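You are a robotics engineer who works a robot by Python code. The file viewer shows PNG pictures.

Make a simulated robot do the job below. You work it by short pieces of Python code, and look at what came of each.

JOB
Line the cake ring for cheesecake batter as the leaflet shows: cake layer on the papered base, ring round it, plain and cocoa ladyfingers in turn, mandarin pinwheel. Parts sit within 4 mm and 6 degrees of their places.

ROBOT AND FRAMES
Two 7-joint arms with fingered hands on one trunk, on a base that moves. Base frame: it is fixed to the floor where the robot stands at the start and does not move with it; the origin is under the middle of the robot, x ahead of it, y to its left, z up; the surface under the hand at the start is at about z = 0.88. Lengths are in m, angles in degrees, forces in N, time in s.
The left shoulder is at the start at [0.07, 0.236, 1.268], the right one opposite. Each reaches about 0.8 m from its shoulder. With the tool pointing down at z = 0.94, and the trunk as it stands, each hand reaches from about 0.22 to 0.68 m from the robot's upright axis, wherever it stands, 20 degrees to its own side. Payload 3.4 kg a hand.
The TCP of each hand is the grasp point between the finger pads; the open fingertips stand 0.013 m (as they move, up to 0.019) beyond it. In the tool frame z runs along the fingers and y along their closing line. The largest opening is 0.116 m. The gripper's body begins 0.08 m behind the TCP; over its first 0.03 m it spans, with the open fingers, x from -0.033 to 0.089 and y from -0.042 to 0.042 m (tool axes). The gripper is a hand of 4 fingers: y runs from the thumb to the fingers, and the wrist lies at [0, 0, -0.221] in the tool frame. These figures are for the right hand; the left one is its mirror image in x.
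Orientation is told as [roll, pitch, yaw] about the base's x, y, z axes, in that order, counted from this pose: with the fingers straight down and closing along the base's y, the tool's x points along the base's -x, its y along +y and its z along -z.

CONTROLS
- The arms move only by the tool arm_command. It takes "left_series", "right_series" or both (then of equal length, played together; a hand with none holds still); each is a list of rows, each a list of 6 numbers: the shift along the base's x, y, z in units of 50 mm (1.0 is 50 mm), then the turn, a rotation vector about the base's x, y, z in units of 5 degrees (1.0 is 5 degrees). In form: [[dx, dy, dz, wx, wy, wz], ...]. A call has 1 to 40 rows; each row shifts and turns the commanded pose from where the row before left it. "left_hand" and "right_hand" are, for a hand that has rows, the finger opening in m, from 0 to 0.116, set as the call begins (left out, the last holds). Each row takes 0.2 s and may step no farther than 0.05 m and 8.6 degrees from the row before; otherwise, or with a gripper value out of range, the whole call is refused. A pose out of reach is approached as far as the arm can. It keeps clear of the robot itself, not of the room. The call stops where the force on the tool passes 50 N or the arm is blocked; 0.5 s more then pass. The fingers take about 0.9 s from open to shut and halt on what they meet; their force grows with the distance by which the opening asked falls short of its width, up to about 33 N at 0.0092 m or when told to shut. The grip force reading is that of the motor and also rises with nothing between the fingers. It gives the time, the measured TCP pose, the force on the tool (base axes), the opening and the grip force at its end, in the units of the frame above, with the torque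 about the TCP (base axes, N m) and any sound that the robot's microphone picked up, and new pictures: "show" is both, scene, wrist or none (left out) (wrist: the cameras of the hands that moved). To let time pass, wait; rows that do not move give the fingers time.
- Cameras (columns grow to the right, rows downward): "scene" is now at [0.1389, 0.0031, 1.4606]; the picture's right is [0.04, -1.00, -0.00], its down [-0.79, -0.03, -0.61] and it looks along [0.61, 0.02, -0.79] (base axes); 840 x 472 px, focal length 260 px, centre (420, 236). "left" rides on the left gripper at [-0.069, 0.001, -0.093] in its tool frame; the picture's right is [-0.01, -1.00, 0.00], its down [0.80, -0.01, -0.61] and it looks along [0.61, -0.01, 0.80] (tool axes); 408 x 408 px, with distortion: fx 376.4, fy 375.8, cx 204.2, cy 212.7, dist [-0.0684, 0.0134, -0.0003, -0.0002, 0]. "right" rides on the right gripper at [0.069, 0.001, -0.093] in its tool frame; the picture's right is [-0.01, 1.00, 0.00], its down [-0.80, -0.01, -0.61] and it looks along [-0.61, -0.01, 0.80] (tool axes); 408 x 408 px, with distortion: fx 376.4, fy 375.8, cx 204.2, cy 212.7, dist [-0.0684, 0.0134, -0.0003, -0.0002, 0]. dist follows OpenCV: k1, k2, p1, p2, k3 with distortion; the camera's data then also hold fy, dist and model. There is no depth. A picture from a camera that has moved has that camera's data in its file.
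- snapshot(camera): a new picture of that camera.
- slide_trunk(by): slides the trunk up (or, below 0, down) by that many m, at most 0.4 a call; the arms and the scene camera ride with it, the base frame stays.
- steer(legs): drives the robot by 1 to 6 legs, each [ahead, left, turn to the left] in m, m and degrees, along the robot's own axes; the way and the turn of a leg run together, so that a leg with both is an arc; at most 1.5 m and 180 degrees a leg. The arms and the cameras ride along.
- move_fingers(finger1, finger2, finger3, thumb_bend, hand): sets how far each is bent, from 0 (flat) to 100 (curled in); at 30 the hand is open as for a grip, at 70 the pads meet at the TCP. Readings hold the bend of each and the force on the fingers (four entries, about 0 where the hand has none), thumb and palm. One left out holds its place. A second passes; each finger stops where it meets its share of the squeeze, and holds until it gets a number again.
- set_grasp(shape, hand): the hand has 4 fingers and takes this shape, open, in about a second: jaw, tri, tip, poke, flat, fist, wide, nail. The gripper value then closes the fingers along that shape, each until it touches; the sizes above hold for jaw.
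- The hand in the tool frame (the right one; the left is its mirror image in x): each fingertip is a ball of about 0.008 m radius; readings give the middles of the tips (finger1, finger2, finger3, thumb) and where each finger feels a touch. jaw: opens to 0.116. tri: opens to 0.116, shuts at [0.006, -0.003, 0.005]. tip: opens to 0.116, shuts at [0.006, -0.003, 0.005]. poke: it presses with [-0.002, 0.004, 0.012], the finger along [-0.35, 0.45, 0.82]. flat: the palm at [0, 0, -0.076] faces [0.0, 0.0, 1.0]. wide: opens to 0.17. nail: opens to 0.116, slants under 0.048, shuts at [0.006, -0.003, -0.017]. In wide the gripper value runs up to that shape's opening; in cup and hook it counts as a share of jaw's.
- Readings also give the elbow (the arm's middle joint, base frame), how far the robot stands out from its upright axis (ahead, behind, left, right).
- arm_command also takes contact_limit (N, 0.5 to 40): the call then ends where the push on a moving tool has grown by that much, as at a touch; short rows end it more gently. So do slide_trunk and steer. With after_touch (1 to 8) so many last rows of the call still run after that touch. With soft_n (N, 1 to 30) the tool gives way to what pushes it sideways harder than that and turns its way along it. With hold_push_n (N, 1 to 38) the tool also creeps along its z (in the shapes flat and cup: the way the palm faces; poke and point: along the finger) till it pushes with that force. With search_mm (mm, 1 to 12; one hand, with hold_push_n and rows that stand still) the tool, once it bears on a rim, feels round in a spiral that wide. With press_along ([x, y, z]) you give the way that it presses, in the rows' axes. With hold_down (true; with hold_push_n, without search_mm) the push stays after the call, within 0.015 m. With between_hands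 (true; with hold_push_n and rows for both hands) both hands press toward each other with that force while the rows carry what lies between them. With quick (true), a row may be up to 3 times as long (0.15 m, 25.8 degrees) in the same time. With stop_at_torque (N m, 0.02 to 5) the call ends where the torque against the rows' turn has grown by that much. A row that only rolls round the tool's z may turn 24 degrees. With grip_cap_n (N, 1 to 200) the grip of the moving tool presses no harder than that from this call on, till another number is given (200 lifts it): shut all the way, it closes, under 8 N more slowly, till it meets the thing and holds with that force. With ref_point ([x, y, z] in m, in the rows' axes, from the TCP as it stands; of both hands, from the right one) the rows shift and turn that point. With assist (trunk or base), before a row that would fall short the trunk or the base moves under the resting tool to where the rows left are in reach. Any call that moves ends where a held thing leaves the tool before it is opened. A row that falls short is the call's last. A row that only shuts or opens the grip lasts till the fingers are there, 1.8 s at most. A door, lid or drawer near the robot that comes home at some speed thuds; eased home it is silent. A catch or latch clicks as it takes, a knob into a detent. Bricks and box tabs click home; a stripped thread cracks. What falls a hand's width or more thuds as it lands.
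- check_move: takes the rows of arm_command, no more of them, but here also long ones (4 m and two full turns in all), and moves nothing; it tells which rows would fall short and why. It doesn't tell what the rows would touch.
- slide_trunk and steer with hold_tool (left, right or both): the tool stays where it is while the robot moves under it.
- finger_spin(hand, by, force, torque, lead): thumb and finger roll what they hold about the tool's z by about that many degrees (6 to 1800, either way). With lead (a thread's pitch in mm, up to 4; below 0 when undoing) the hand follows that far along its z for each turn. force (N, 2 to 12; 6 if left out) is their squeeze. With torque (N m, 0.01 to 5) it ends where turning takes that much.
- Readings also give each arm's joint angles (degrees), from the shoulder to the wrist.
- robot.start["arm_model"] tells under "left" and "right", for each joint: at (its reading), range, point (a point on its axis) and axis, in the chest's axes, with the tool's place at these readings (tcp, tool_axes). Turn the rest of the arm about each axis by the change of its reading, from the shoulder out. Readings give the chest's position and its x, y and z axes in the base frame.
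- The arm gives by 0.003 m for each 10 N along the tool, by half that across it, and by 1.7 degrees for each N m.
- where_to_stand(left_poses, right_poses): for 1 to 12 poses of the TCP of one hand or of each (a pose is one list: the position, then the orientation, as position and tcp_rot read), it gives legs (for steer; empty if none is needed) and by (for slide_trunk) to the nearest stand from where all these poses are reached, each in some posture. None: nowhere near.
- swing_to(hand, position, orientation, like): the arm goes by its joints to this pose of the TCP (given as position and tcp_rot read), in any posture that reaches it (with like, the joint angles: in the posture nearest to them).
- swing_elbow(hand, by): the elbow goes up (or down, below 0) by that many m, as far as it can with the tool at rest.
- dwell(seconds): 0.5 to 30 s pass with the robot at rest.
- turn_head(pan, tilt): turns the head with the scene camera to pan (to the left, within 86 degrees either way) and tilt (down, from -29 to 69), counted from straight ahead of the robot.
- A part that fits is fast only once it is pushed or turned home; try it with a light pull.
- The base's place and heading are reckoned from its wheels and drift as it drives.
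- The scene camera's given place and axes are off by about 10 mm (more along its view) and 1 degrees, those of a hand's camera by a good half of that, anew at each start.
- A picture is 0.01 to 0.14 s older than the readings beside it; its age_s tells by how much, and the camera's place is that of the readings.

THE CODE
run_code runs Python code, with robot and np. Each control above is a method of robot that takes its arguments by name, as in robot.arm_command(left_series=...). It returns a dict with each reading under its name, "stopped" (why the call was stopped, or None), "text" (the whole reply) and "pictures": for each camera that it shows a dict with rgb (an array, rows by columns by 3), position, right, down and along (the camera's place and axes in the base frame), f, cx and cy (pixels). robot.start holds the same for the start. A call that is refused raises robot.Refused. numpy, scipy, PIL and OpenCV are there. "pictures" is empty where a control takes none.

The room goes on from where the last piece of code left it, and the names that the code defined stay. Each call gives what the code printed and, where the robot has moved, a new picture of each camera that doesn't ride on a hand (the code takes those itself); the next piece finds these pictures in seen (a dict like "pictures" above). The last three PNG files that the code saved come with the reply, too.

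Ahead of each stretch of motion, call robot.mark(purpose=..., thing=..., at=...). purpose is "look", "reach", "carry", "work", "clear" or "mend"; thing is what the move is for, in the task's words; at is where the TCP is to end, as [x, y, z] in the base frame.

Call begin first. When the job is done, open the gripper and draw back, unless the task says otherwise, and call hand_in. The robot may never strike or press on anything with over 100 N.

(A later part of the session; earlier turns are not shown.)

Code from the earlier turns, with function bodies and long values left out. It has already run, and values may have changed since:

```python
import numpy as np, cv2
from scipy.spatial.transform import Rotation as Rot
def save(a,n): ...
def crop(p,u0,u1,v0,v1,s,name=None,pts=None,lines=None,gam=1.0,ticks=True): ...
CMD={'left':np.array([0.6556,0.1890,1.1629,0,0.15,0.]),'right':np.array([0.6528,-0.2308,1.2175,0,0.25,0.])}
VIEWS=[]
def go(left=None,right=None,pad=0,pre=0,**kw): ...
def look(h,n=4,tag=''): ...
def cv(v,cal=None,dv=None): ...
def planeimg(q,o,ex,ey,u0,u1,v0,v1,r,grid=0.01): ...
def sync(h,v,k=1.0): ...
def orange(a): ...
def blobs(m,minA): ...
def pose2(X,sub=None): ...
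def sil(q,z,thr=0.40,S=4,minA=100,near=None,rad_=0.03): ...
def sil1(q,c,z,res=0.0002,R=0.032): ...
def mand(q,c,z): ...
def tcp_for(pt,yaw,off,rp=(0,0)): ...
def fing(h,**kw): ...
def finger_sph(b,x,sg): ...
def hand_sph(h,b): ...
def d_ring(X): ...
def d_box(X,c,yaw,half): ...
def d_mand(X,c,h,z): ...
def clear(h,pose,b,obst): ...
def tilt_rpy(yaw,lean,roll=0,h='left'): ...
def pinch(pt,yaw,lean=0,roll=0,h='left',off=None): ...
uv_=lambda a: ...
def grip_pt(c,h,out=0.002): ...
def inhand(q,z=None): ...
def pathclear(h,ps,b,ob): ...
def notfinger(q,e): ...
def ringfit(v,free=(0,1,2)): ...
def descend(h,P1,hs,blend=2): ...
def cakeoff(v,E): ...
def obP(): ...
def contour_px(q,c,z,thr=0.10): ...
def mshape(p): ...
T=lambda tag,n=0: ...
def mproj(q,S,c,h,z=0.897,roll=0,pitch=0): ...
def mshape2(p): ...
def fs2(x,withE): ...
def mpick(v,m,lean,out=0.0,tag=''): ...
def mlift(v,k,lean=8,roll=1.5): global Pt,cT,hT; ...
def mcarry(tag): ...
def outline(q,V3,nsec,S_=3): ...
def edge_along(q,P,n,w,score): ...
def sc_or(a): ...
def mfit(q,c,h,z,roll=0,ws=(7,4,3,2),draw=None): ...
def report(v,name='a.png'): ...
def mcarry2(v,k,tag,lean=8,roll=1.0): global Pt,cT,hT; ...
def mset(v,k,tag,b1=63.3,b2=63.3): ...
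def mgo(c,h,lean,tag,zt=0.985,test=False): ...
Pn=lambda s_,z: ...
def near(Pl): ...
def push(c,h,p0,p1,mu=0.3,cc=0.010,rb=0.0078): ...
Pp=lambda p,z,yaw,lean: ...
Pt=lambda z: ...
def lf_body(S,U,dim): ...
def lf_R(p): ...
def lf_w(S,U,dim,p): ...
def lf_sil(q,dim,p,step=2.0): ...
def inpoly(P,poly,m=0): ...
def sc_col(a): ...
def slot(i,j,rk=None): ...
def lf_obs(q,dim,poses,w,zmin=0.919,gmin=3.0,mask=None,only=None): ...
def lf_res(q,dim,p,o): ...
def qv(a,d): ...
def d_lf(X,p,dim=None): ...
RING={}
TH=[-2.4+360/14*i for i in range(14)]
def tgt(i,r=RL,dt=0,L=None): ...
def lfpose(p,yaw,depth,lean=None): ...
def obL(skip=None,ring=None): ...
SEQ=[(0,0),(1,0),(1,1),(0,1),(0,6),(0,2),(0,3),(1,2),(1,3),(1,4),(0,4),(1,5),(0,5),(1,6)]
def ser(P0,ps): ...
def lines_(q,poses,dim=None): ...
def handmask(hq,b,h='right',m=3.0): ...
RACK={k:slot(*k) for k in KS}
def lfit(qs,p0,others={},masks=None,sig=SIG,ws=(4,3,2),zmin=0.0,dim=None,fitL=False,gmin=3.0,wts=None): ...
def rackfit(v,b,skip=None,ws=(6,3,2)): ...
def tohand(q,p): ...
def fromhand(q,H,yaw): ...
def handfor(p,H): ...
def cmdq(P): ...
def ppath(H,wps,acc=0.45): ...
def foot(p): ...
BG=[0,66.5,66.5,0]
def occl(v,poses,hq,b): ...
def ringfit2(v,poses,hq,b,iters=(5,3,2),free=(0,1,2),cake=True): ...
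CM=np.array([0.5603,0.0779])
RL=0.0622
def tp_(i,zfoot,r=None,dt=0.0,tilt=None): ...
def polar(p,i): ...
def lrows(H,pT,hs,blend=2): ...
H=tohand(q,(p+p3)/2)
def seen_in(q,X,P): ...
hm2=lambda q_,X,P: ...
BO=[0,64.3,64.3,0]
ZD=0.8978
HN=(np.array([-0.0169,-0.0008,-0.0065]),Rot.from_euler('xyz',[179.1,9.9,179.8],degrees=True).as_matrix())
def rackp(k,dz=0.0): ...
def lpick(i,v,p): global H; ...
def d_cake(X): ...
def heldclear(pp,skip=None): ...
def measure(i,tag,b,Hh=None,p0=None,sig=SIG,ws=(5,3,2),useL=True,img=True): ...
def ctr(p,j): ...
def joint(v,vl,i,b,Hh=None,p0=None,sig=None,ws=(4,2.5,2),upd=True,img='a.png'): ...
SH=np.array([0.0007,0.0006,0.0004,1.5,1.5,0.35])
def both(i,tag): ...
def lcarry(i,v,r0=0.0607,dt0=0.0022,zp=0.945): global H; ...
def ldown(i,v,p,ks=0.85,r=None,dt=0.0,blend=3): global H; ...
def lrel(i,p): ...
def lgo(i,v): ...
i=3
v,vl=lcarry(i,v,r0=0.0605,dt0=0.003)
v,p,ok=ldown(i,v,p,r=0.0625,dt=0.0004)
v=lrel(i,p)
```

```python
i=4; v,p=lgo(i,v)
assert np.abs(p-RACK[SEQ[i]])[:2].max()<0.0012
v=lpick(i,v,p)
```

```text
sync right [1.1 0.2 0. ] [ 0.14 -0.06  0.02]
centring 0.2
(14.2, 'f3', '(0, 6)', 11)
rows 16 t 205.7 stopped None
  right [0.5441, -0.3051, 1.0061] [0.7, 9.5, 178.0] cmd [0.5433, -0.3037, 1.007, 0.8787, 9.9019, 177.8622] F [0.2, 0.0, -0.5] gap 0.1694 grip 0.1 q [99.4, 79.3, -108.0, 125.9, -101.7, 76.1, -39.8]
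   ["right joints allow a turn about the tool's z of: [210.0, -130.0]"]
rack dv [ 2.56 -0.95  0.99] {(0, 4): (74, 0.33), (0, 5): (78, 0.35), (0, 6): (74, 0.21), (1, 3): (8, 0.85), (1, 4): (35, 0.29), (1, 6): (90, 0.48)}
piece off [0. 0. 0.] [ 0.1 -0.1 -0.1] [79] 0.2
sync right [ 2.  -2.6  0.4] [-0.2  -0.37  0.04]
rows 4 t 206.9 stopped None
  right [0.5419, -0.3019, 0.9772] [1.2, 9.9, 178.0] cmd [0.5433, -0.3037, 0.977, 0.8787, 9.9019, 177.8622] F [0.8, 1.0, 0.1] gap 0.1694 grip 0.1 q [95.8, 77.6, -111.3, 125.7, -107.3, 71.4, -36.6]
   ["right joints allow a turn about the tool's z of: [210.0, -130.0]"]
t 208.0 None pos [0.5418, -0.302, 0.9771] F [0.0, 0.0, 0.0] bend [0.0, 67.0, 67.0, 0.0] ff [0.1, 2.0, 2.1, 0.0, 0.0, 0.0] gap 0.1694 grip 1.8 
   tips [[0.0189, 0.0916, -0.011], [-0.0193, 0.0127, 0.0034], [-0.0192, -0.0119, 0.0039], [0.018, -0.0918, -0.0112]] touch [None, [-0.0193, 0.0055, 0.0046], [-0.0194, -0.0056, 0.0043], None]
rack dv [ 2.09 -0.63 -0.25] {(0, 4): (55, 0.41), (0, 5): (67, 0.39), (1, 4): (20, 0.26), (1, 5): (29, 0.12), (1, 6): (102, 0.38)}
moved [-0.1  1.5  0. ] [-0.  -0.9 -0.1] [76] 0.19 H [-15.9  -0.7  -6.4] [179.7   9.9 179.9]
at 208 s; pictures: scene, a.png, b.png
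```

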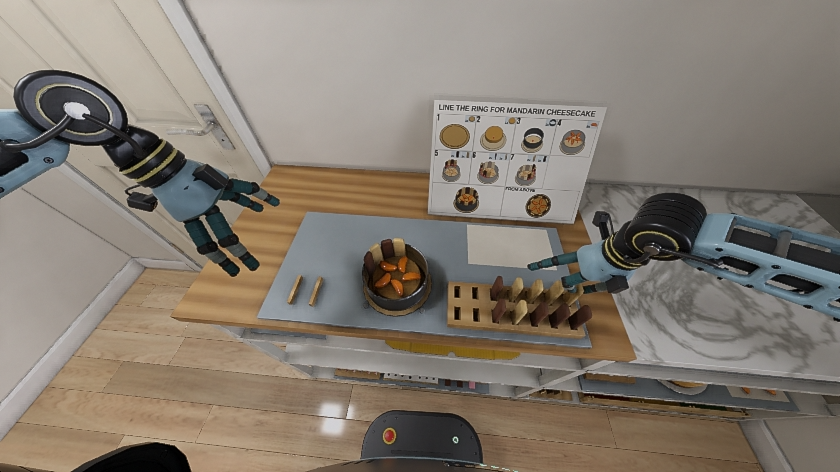

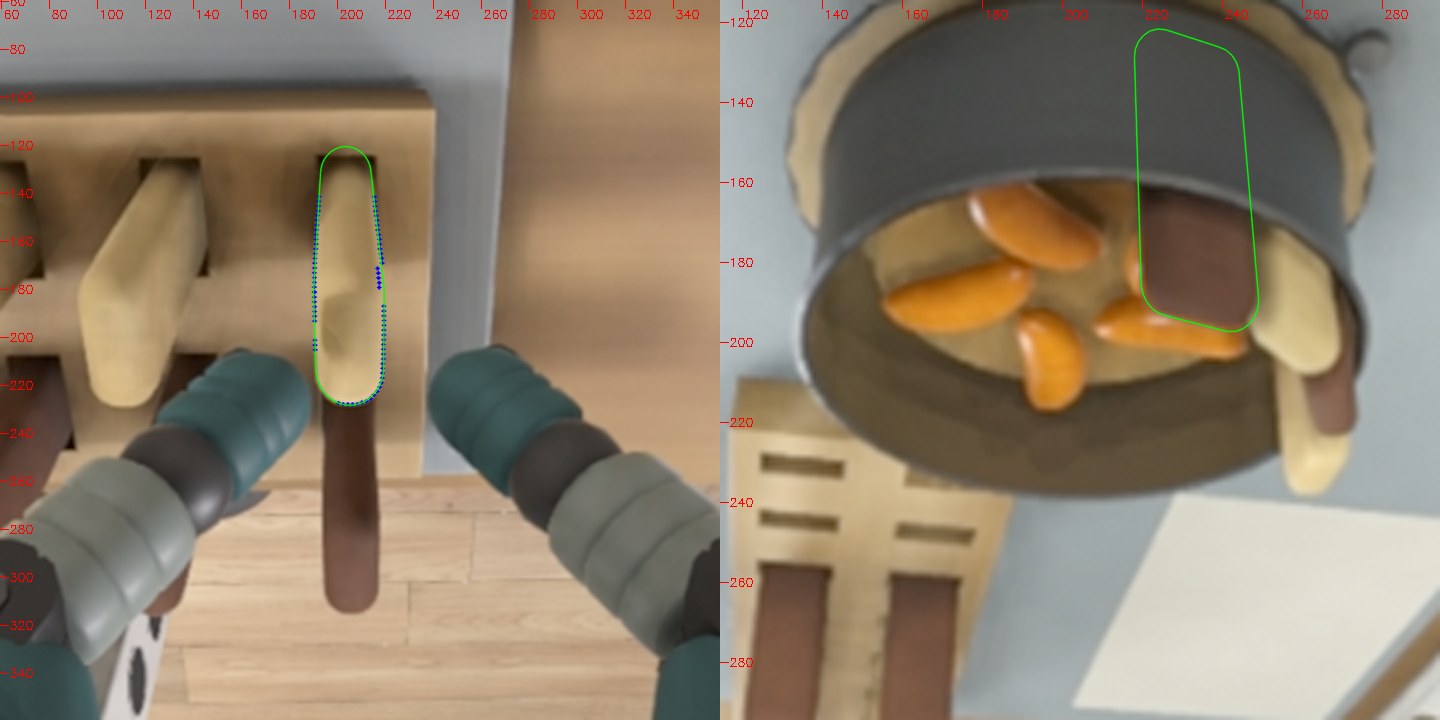

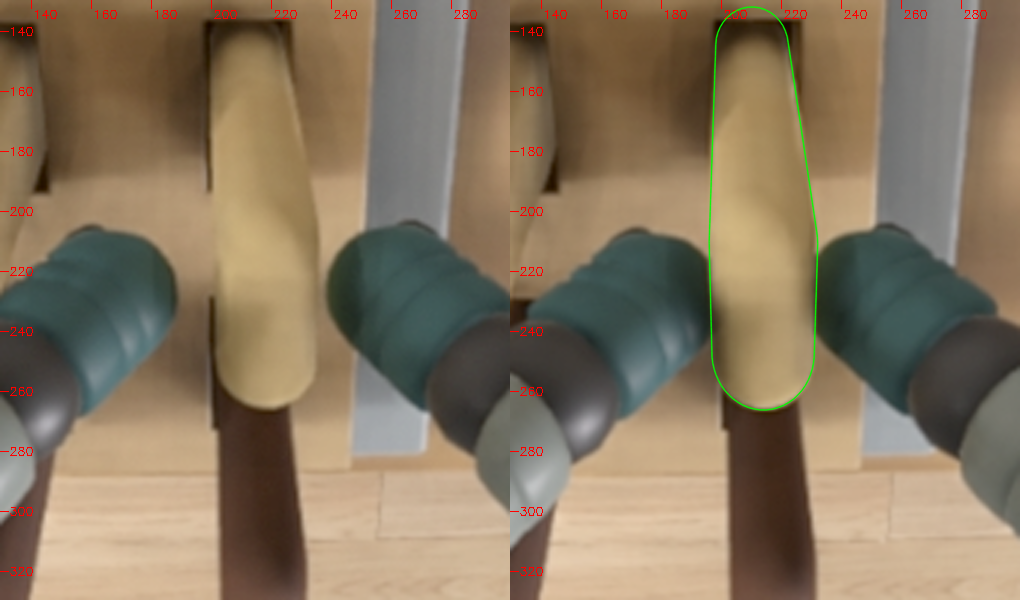

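```python
def lpick(i,v,p,ks=0.58):
    global H
    k=SEQ[i]; sync('right',v,ks); pT=rackp(k); pT[:2]=p[:2]
    top=fromhand(cmdq(CMD['right']),HN,pT[3])[2]-pT[2]
    r=go(right=lrows(HN,pT,[top*0.82,top*0.5,top*0.18,0],2))
    v0=look('right',n=2,tag='L%d_at'%i)
    r=fing('right',finger2=80,finger3=80)
    v=look('right',tag='L%d_grip'%i); rackfit(v,BG,skip=k); q=cv(v); hm=handmask(q,BG)
    p,inf=lfit([q],pT,others={a_:b_ for a_,b_ in RACK.items() if a_!=k},masks=[hm],zmin=0.922,sig=np.array([0.002,0.002,0.0002,3,3,0.3]))
    H=tohand(q,p); print('moved',np.round((p-pT)[:3]*1000,1),np.round((p-pT)[3:],1),inf['n'],inf['med'],'H',np.round(H[0]*1000,1),np.round(Rot.from_matrix(H[1]).as_euler('xyz',degrees=True),1))
    save(np.hstack([crop(v0,130,300,130,330,3,gam=0.7),crop(q,130,300,130,330,3,lines=lines_(q,[p]),gam=0.7)]),'b.png')
    f_=r['right_finger forces']; assert min(f_[1],f_[2])>1.2,f_
    return v
v,vl=lcarry(i,v,r0=0.0602,dt0=0.003)
p=joint(v,vl,i,BG,H,sig=np.r_[SH[:5],0.8])
```

```text
sync right [-1.   1.6 -0.1] [0.28 0.1  0.09]
17 [(1.9, 'ring', 16.0), (4.8, '3', 16.0), (17.0, '(0, 5)', 3.7), (17.2, 'm3', 16.0)] (35.7, 'f3', '3', 14)
rows 18 t 212.1 stopped None
  right [0.5613, 0.1402, 1.0264] [1.6, 10.1, -169.7] cmd [0.563, 0.1394, 1.0269, 1.3863, 9.9019, 190.4985] F [-0.3, 0.1, 0.4] gap 0.1694 grip 2.8 q [96.4, -10.4, -100.5, 75.5, -91.4, 79.2, -13.8]
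   ["right joints allow a turn about the tool's z of: [180.0, -150.0]"]
[[0.0, 2.3, 2.3, 0.0, 0.1, 0.1], [None, [-0.0189, 0.0061, 0.0042], [-0.0194, -0.0064, 0.0026], None]]
dvR [1.5 0.2 0.3] dvL [0.7 0.5 0.9] ring [0.3 0.1] cake [0.3 0. ] d [-0.2 -0.4  0.5] [-0.2  0.3 -0.5] n [95, 59]
 standing 0:(62.0,0.6|-0) 1:(62.9,-0.2|1) 2:(65.3,1.2|1) 3:(63.9,-0.5|1)
 THIS foot r,t [59.8, 3.9] z 0.9456 | top r,t [61.3, 3.5] | lean out 1.0 ccw -0.3 | yaw -0.5
at 212 s; pictures: scene, a.png
```

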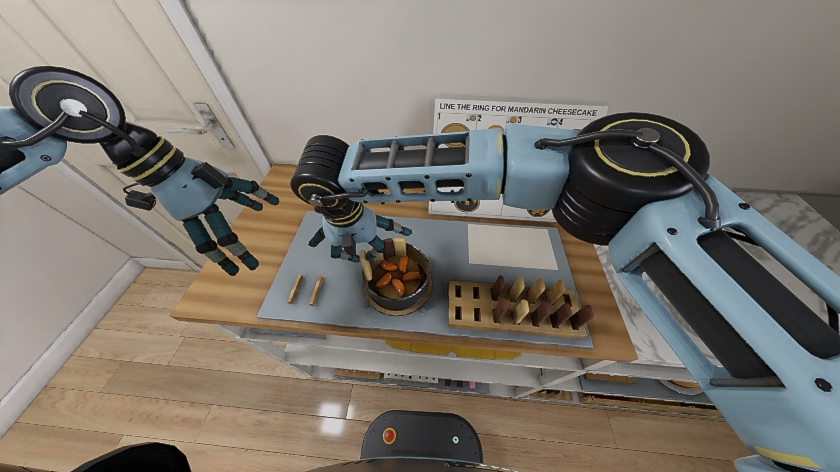

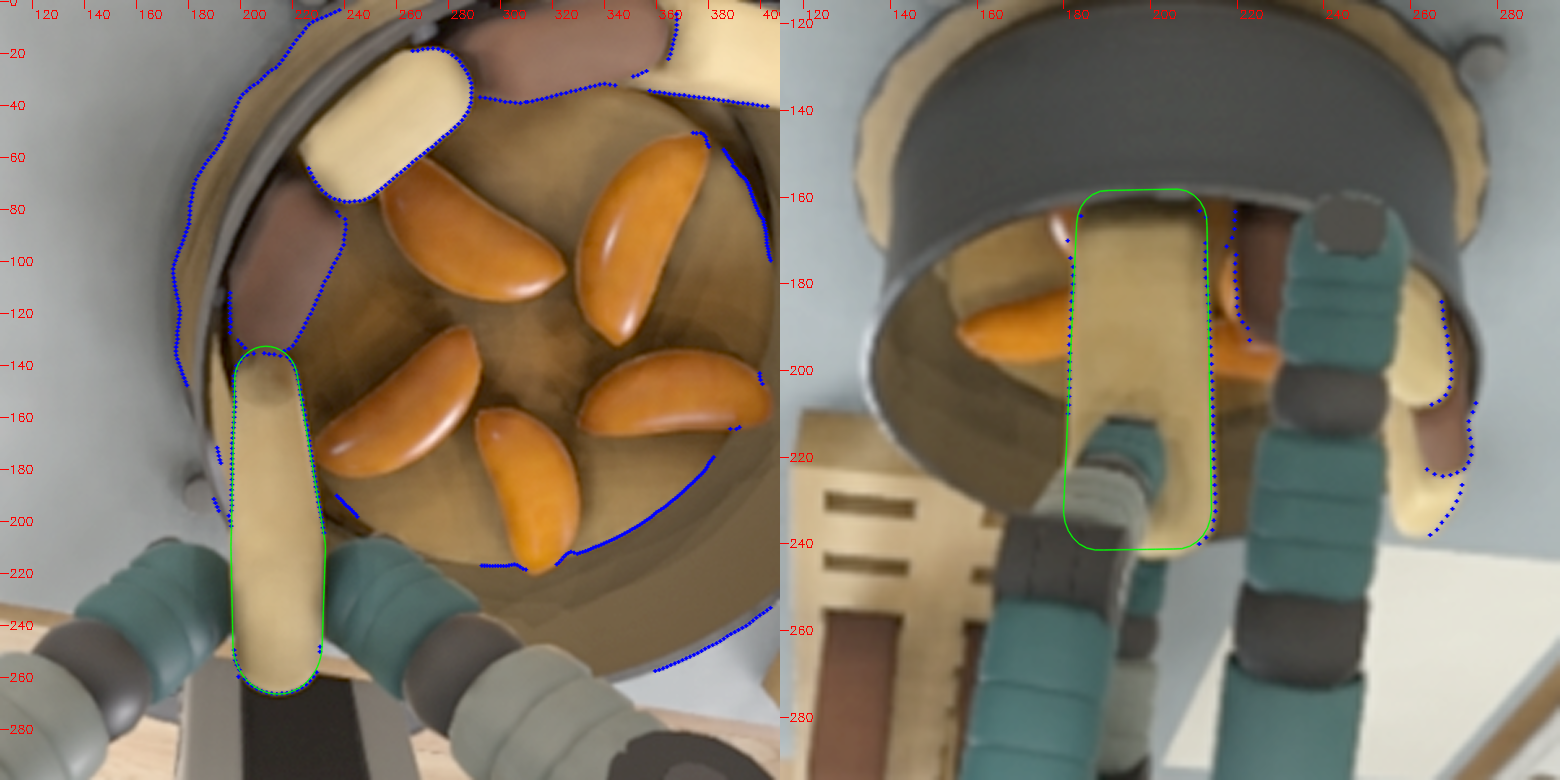

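```python
v,p,ok=ldown(i,v,p,ks=0.6,r=0.0624,dt=0.0)
if ok: v=lrel(i,p)
```

```text
H [-15.5  -0.6  -6.9] [ 179.5   10.4 -180. ]
sync right [-0.9  0.4  0.1] [ 0.19  0.22 -0.22]
rows 12 t 214.9 stopped None
  right [0.5657, 0.1423, 0.9801] [0.9, 10.4, -169.4] cmd [0.5651, 0.1424, 0.9793, 1.0527, 10.3835, 190.688] F [-0.7, -0.1, 0.4] gap 0.1694 grip 2.1 q [91.6, -11.8, -104.6, 73.1, -94.8, 74.2, -14.0]
   ["right joints allow a turn about the tool's z of: [190.0, -150.0]"]
[[0.0, 2.3, 2.2, 0.0, 0.0, 0.0], [None, [-0.0193, 0.0063, 0.0035], [-0.0192, -0.0072, 0.0028], None]]
dvR [1.3 0.2 0.3] dvL [0.8 0.5 1. ] ring [0.1 0.2] cake [-0.   0.1] d [ 0.1 -0.1  0.2] [ 0.5 -0.2  0. ] n [45, 7]
 standing 0:(62.1,0.5|-0) 1:(63.0,0.2|0) 2:(65.3,1.0|1) 3:(63.8,-0.5|0)
 THIS foot r,t [63.4, -0.6] z 0.8991 | top r,t [63.6, -0.6] | lean out 0.1 ccw 0.0 | yaw 0.5
err [ 1.  -0.6  1.3] ok True
t 215.7 None pos [0.5657, 0.1424, 0.98] F [0.1, 0.3, -0.2] bend [0.0, 64.0, 64.0, 0.0] ff [0.0, 0.0, 0.0, 0.1, 0.0, 0.1] gap 0.1694 grip 0.0 
   tips [[0.0189, 0.0916, -0.011], [-0.0195, 0.0171, 0.0036], [-0.0188, -0.0159, 0.004], [0.018, -0.0918, -0.0112]] touch None
lean search (np.float32(17.483324), np.float64(0.0))
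dvR [1.3 0.3 0.1] dvL [0.5 0.6 1. ] ring [0.2 0.2] cake [-0.   0.1] d [-0.2  2.4  0. ] [ 0.3 -0.  -0. ] n [73, 13]
 standing 0:(62.1,0.5|-0) 1:(63.1,0.4|0) 2:(65.4,1.0|1) 3:(63.8,-0.6|0)
 THIS foot r,t [63.2, 1.7] z 0.8978 | top r,t [63.2, 1.7] | lean out -0.0 ccw -0.0 | yaw 0.8
at 216 s; pictures: scene, b.png, c.png
```

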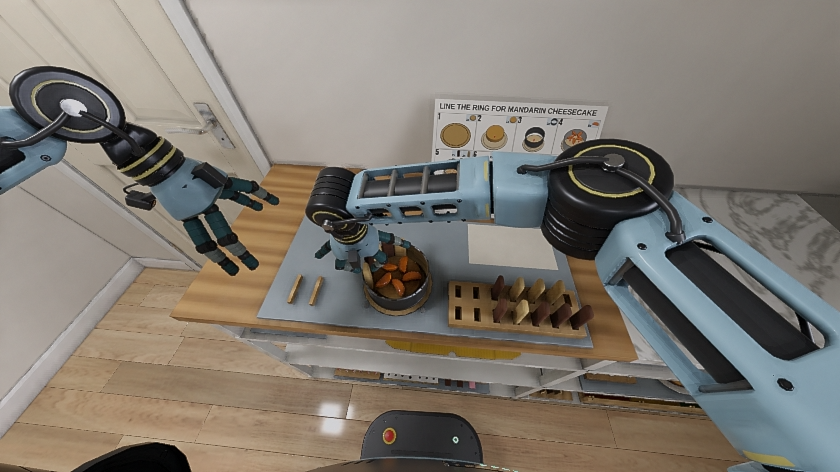

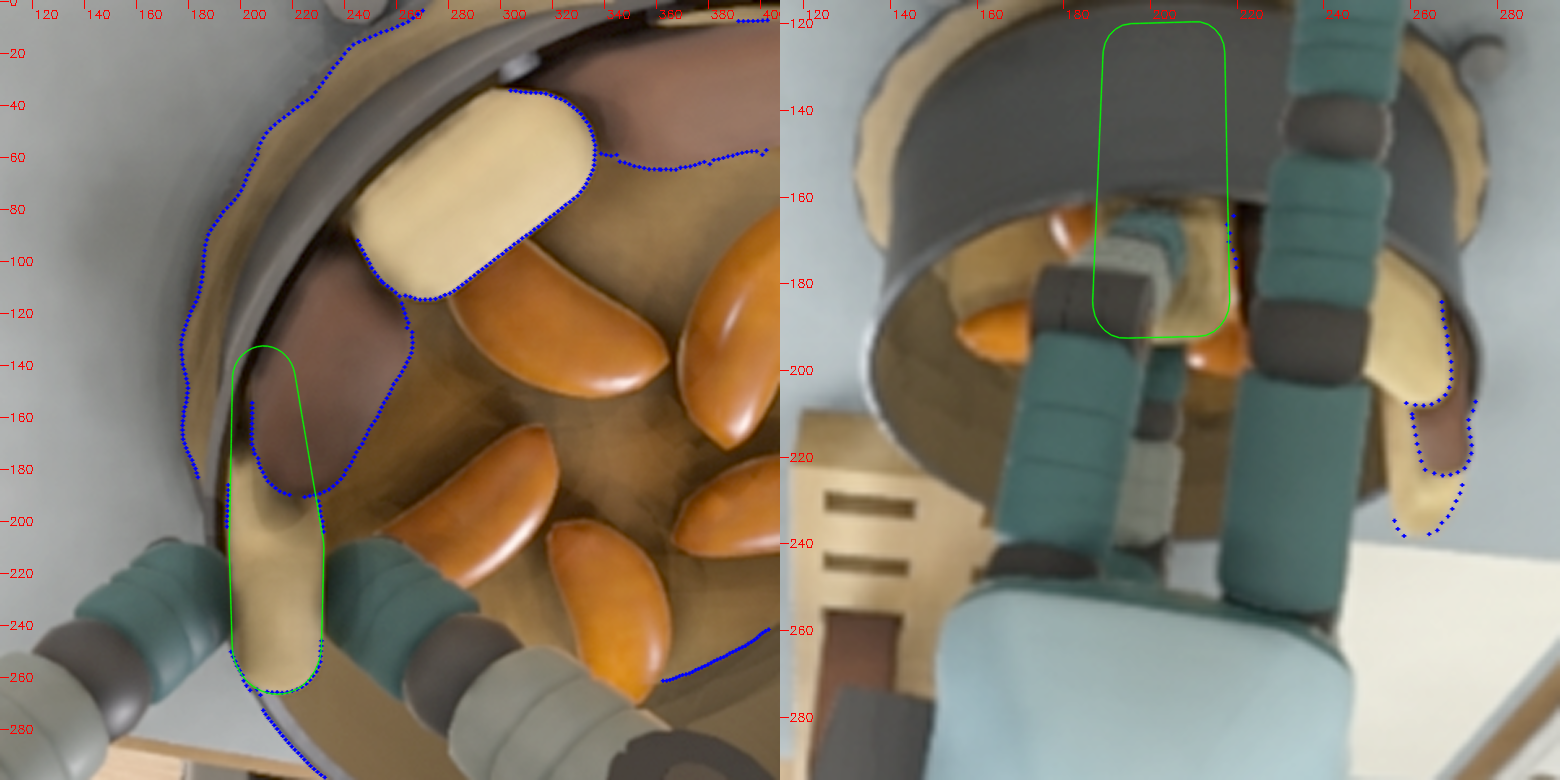

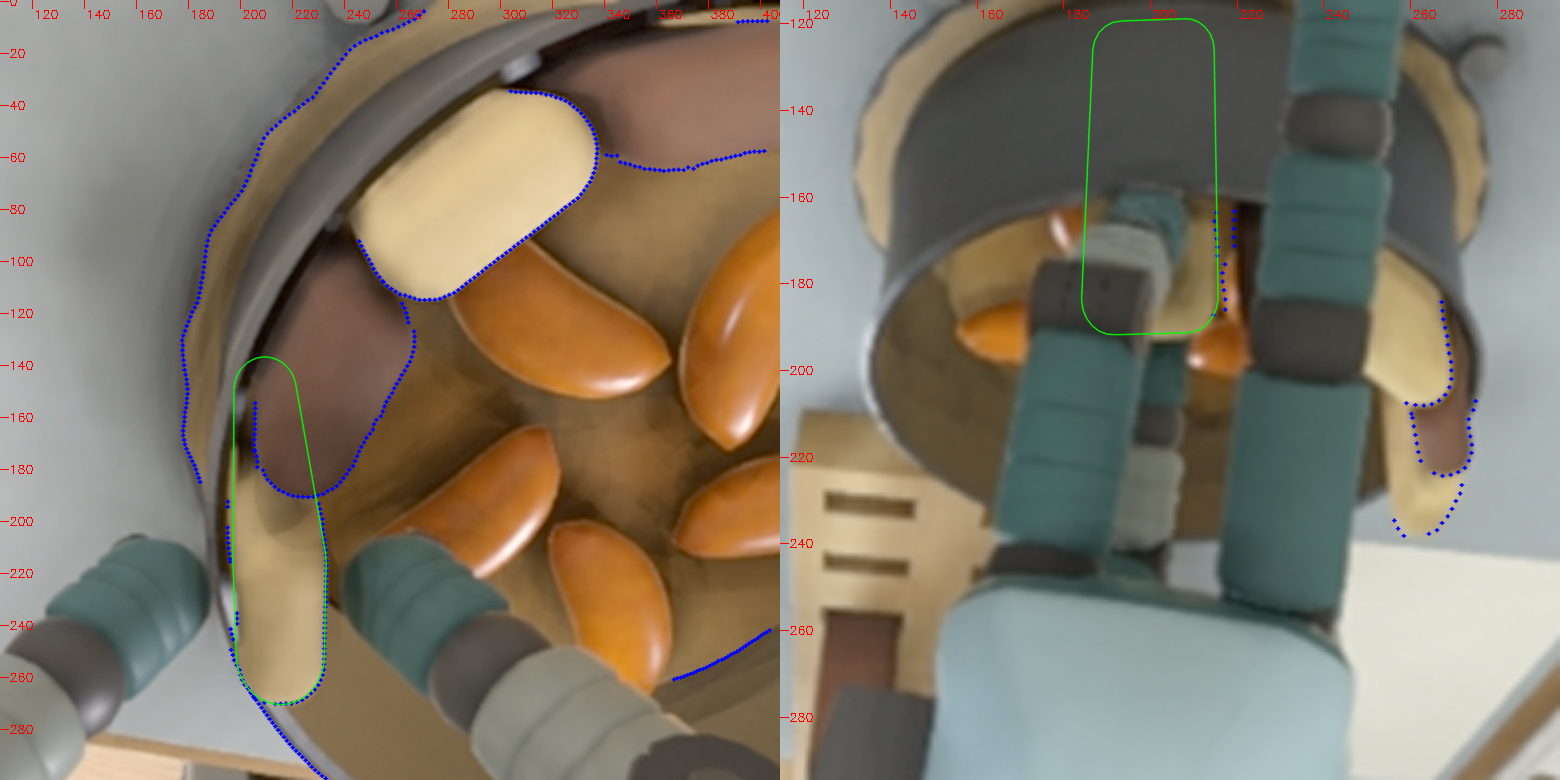

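```python
i=5; v,p=lgo(i,v)
vl=VIEWS[-1]; E=ringfit2(vl,list(RING.values()),cv(v),BO); ql=cv(vl)
crop(ql,170,285,140,245,9,'c.png',lines=lines_(ql,[RING[3],RING[4]]),gam=0.7)
for j in (3,4):
    pj,inf=lfit([ql],RING[j],others={a_:b_ for a_,b_ in RING.items() if a_!=j},masks=[seen_in],sig=np.array([0.002,0.001,0.0002,1,1,3])); print(j,polar(pj,j),inf['n'],inf['med'])
assert np.abs(p-RACK[SEQ[i]])[:2].max()<0.0012
v=lpick(i,v,p)
```

```text
sync right [0.5 0.5 0.8] [-0.19  0.02 -0.02]
centring -0.5
(14.2, 'f3', '(0, 2)', 7)
rows 12 t 218.7 stopped None
  right [0.5486, -0.1425, 1.0084] [1.0, 10.0, 178.3] cmd [0.5491, -0.1436, 1.007, 0.8787, 9.9019, 177.8622] F [-0.1, -0.2, 0.2] gap 0.1694 grip 0.1 q [102.8, 46.1, -111.5, 123.5, -99.8, 73.9, -9.8]
   ["right joints allow a turn about the tool's z of: [180.0, -160.0]"]
rack dv [ 1.18 -0.46 -0.18] {(0, 2): (91, 0.61), (0, 3): (74, 0.35), (0, 4): (62, 0.29), (1, 2): (92, 0.64), (1, 3): (25, 0.27), (1, 4): (37, 0.11), (1, 5): (7, 0.33)}
piece off [-0.  0.  0.] [ 0.3  0.4 -0.2] [93] 0.53
dv [0.83 0.25 0.52] n [200, 156, 276] med 0.14
3 foot r,t [62.4, -0.6] z 0.8978 | top r,t [63.4, -1.1] | lean out 0.6 ccw -0.4 | yaw 0.1 [36] 0.17
4 foot r,t [62.2, 2.2] z 0.8979 | top r,t [62.2, 2.1] | lean out -0.0 ccw -0.0 | yaw 0.7 [37] 0.17
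sync right [-0.8  0.7  0.7] [0.07 0.13 0.39]
rows 4 t 220.0 stopped None
  right [0.5479, -0.1436, 0.9779] [1.0, 10.0, 177.8] cmd [0.5491, -0.1436, 0.977, 0.8787, 9.9019, 177.8622] F [-0.3, 0.5, 0.0] gap 0.1694 grip 0.2 q [99.1, 45.0, -113.7, 121.9, -104.4, 71.3, -8.1]
   ["right joints allow a turn about the tool's z of: [180.0, -160.0]"]
t 221.1 None pos [0.5477, -0.1436, 0.9777] F [-0.1, -1.0, 0.1] bend [0.0, 67.0, 67.0, 0.0] ff [0.0, 2.1, 2.1, 0.0, 0.0, 0.0] gap 0.1694 grip 2.3 
   tips [[0.0189, 0.0916, -0.011], [-0.0185, 0.0125, 0.0039], [-0.0189, -0.0114, 0.0035], [0.018, -0.0918, -0.0112]] touch [None, [-0.0184, 0.006, 0.0038], [-0.0185, -0.0058, 0.0039], None]
rack dv [ 1.61 -0.57 -0.56] {(0, 3): (64, 0.39), (0, 4): (33, 0.42), (1, 2): (112, 0.36), (1, 3): (45, 0.14), (1, 4): (26, 0.11)}
moved [-0.1 -0.6  0.1] [-0.2  0.5 -0.1] [68] 0.32 H [-16.8  -0.6  -6.7] [178.5   9.9 179.8]
at 221 s; pictures: scene, a.png, c.png, b.png
```

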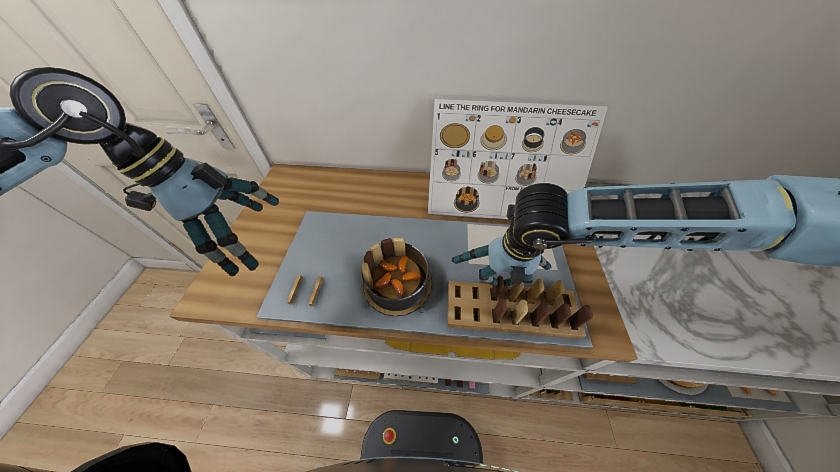

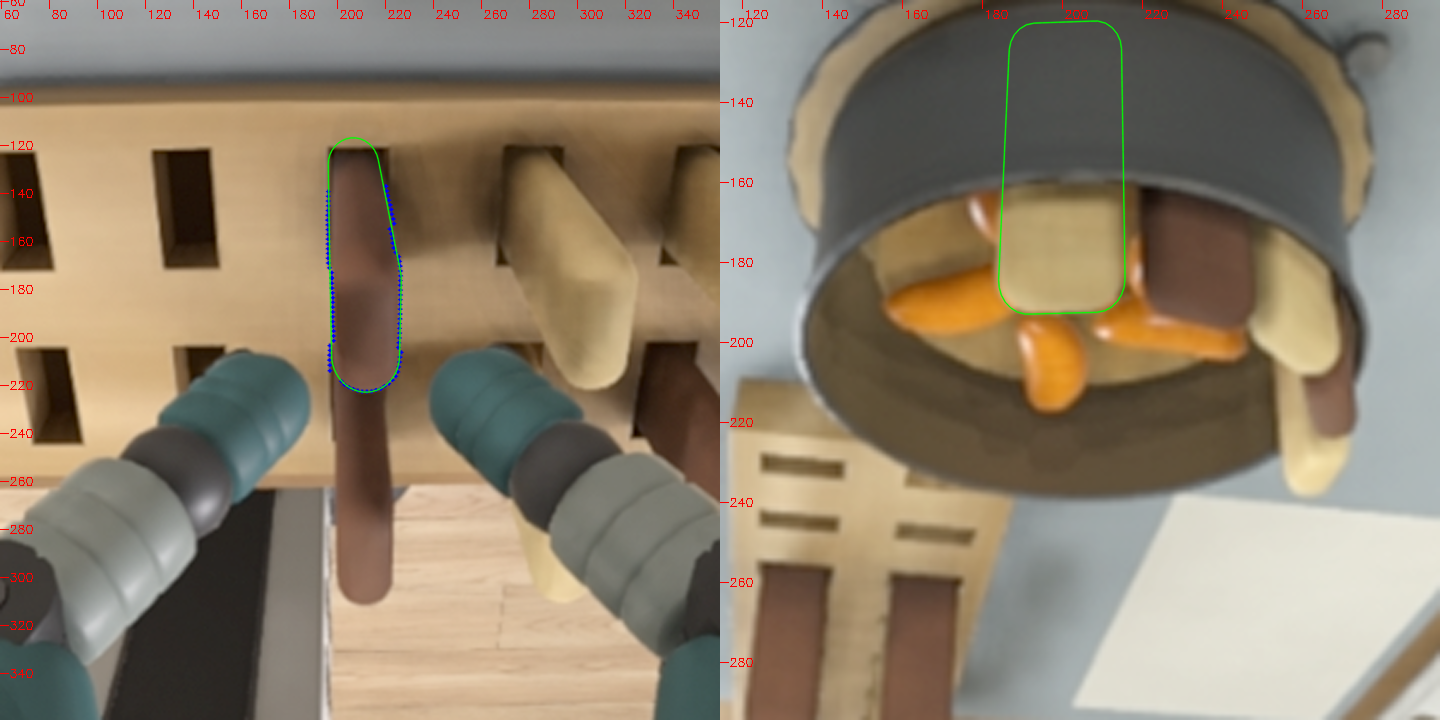

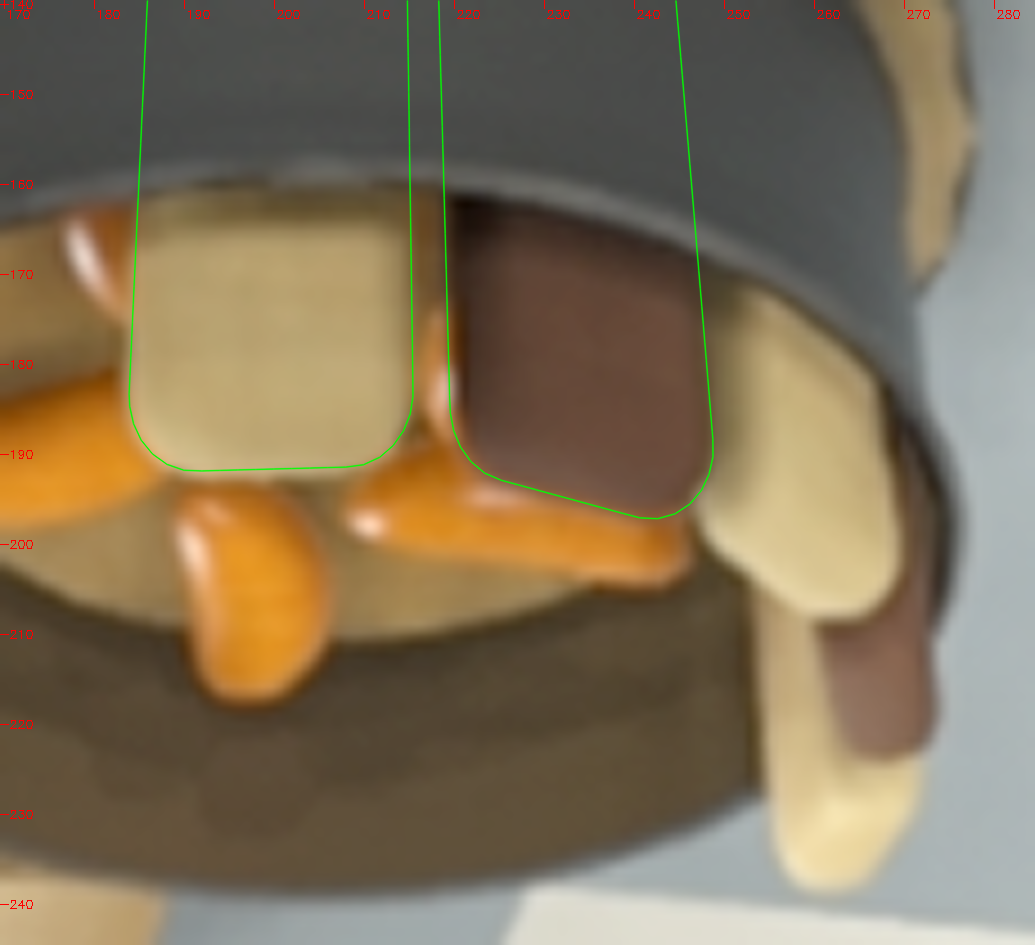

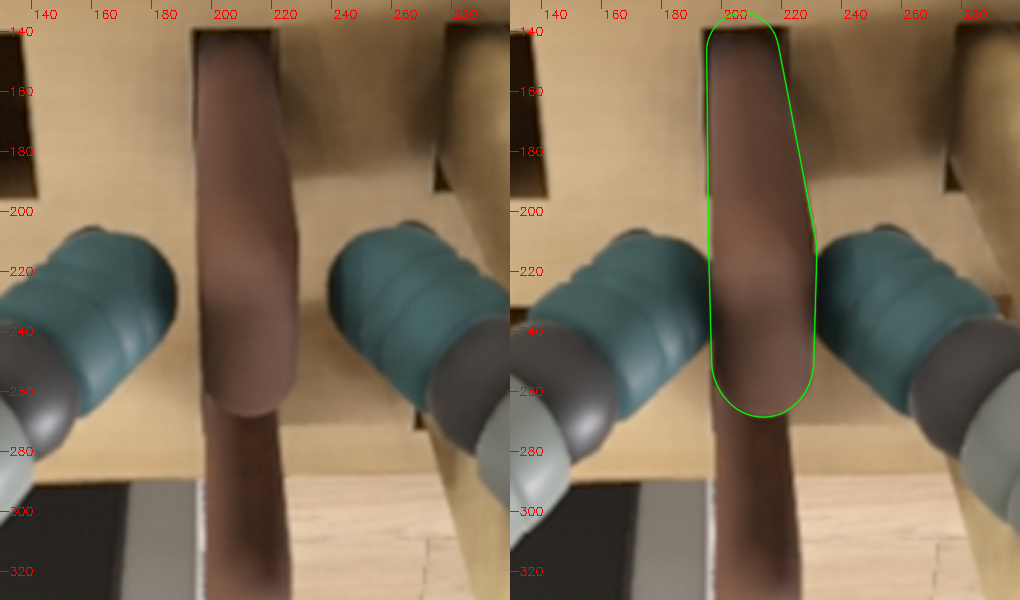

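```python
RING[4][:2]=CM+0.0627*uv_(TH[4])+0.0020*uv_(TH[4]+90)
def ldown(i,v,p,ks=0.62,r=None,dt=0.0,blend=3,sink=-0.0014):
    global H
    q=cv(v); H=tohand(q,p); print('H',np.round(H[0]*1000,1),np.round(Rot.from_matrix(H[1]).as_euler('xyz',degrees=True),1))
    sync('right',v,ks); pT=tp_(i,ZD,r,dt); top=fromhand(cmdq(CMD['right']),H,pT[3])[2]-pT[2]
    hs=list(np.linspace(top,0.0035,int(np.ceil((top-0.0035)/0.0049))+1)[1:])+[0.0011,-0.0003,sink]
    r_=go(right=lrows(H,pT,hs,blend),contact_limit=1.3)
    print([r_.get('right_'+k_) for k_ in['finger forces','touch','mean force']])
    v,vl=both(i,'down'); p=joint(v,vl,i,BG,H,sig=np.array([0.0004,0.0004,0.0003,1,0.4,0.2]),ws=(2.5,2),img='b.png')
    f_=foot(p); e=np.array([(f_[:2]-CM)@uv_(TH[i])-(RL if r is None else r),(f_[:2]-CM)@uv_(TH[i]+90)-dt,f_[2]-ZD])*1000
    ok=abs(e[0])<1.4 and abs(e[1])<1.2 and -1.8<e[2]<0.5; print('err',np.round(e,1),'ok',ok)
    return v,p,ok
v,vl=lcarry(i,v,r0=0.0602,dt0=0.0048)
p=joint(v,vl,i,BG,H,sig=np.r_[SH[:5],0.6])
```

```text
sync right [-0.1 -0.4 -0.1] [ 0.13  0.09 -0.17]
13 [(1.6, 'ring', 12.0), (3.7, '4', 12.0), (12.4, 'm3', 12.0), (20.8, 'cake', 12.0)] (34.5, 'f3', '4', 10)
rows 14 t 224.4 stopped None
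  right [0.5354, 0.1348, 1.0247] [1.3, 9.7, -143.8] cmd [0.5353, 0.134, 1.0268, 1.3863, 9.9019, 216.2128] F [0.8, 0.3, -1.4] gap 0.1694 grip 2.5 q [98.3, -5.3, -101.9, 86.0, -89.8, 73.4, -34.5]
   ["right joints allow a turn about the tool's z of: [210.0, -130.0]"]
[[0.0, 2.3, 2.3, 0.0, 0.1, 0.0], [None, [-0.019, 0.0061, 0.0032], [-0.0192, -0.0064, 0.0029], None]]
dvR [1.4 0.2 0.5] dvL [0.9 0.1 0.3] ring [-0.   0.1] cake [0.4 0. ] d [-0.4 -0.   0.2] [-0.2 -0.4  0.2] n [90, 34]
 standing 0:(62.0,0.5|-0) 1:(62.9,0.4|0) 2:(65.3,1.1|1) 3:(63.7,-0.5|0) 4:(63.0,2.1|0)
 THIS foot r,t [60.6, 4.0] z 0.9431 | top r,t [60.6, 4.0] | lean out 0.0 ccw 0.0 | yaw -0.2
at 224 s; pictures: scene, a.png
```

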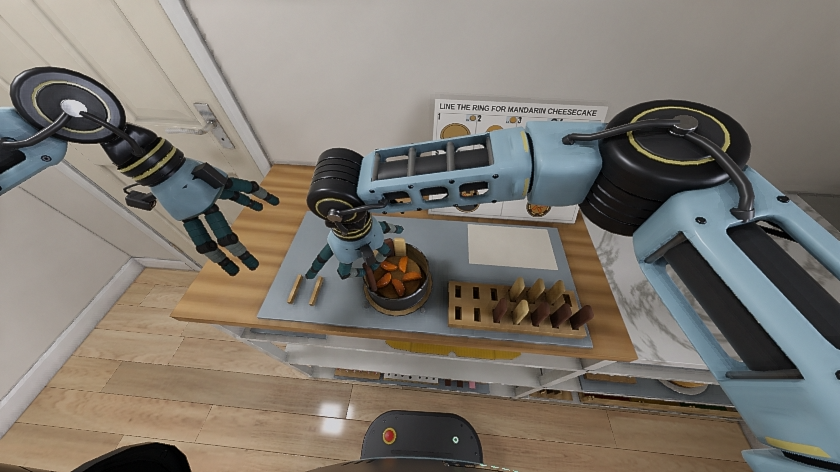

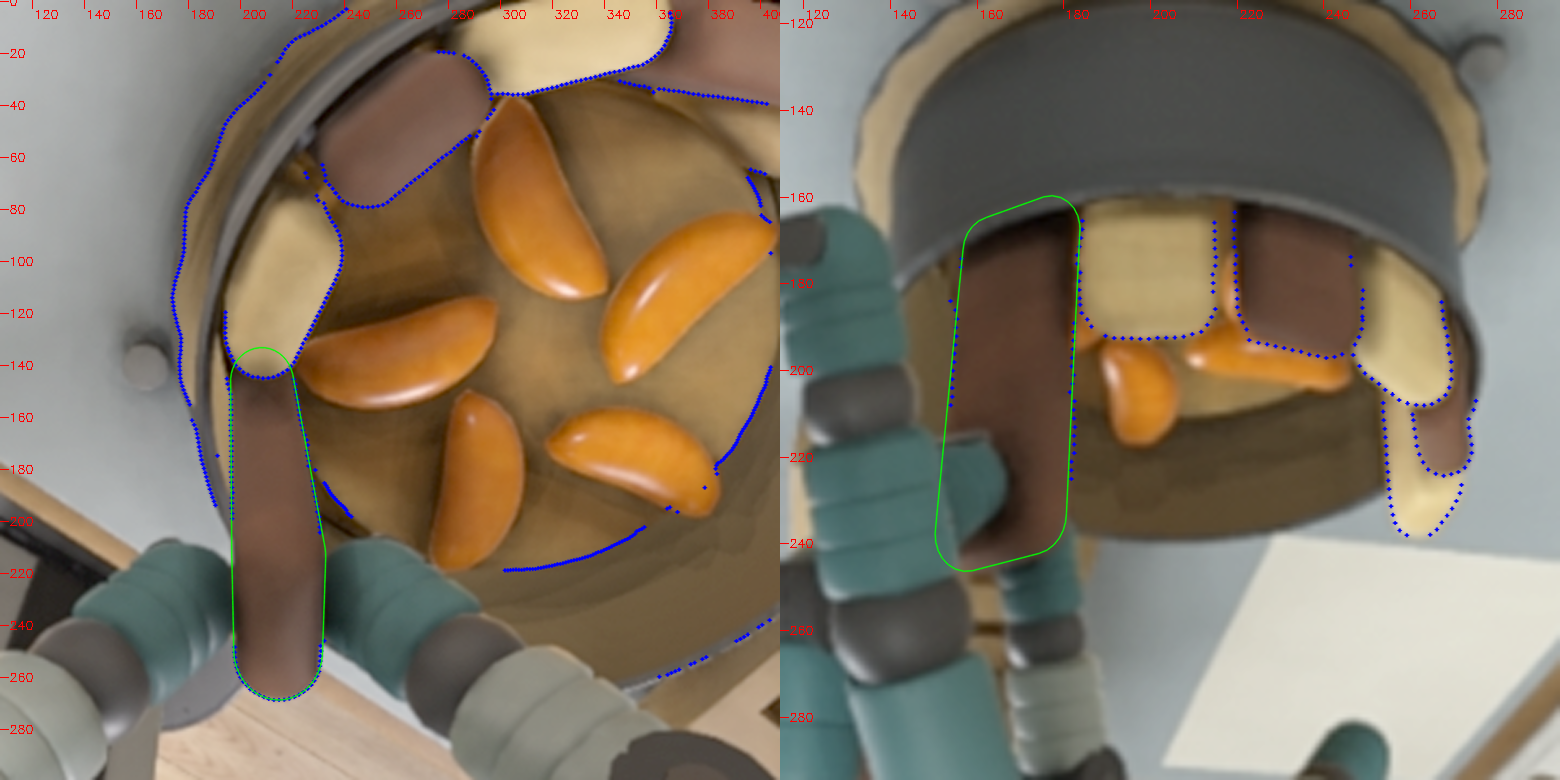

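```python
v,p,ok=ldown(i,v,p,r=0.0623,dt=0.0013)
if ok: v=lrel(i,p)
```

```text
H [-16.8  -0.4  -6.9] [178.7   9.7 180. ]
sync right [ 0.6  0.5 -2.1] [-0.1  -0.2  -0.06]
rows 12 t 227.2 stopped None
  right [0.5366, 0.1383, 0.9784] [1.7, 9.6, -143.3] cmd [0.5366, 0.1381, 0.9779, 1.7829, 9.6549, 216.4481] F [0.0, -0.2, 0.3] gap 0.1694 grip 2.3 q [93.9, -7.7, -106.1, 83.0, -93.3, 69.7, -34.5]
   ["right joints allow a turn about the tool's z of: [210.0, -130.0]"]
[[0.0, 2.3, 2.3, 0.0, 0.1, 0.0], [None, [-0.0195, 0.0053, 0.0033], [-0.0187, -0.0061, 0.0033], None], None]
dvR [1.2 0.3 0.4] dvL [0.8 0.3 0.5] ring [0. 0.] cake [0.1 0.2] d [0.2 0.2 0.1] [ 0.2 -0.  -0. ] n [33, 0]
 standing 0:(61.9,0.4|-0) 1:(62.9,0.5|-0) 2:(65.2,1.1|1) 3:(63.5,-0.6|0) 4:(62.8,1.9|-0)
 THIS foot r,t [62.5, 1.4] z 0.8979 | top r,t [63.1, 1.3] | lean out 0.4 ccw -0.1 | yaw 0.4
err [0.2 0.1 0.1] ok True
t 228.1 None pos [0.5365, 0.1381, 0.9782] F [0.7, 0.7, 0.7] bend [0.0, 64.0, 65.0, 0.0] ff [0.0, 0.0, 0.0, 0.0, 0.0, 0.0] gap 0.1694 grip 0.0 
   tips [[0.0189, 0.0916, -0.011], [-0.0189, 0.0171, 0.0047], [-0.0191, -0.0154, 0.0041], [0.018, -0.0918, -0.0112]] touch None
lean search (np.float32(14.714661), np.float64(1.0))
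dvR [1.3 0.3 0.4] dvL [0.8 0.2 0.5] ring [0. 0.] cake [0.  0.2] d [0. 1. 0.] [ 0.4 -0.  -0. ] n [65, 0]
 standing 0:(61.9,0.4|-0) 1:(62.8,0.5|-0) 2:(65.3,1.1|1) 3:(63.5,-0.7|0) 4:(62.8,2.1|-1)
 THIS foot r,t [62.6, 2.4] z 0.8978 | top r,t [64.0, 2.4] | lean out 1.0 ccw -0.0 | yaw 0.8
at 228 s; pictures: scene, b.png, c.png
```

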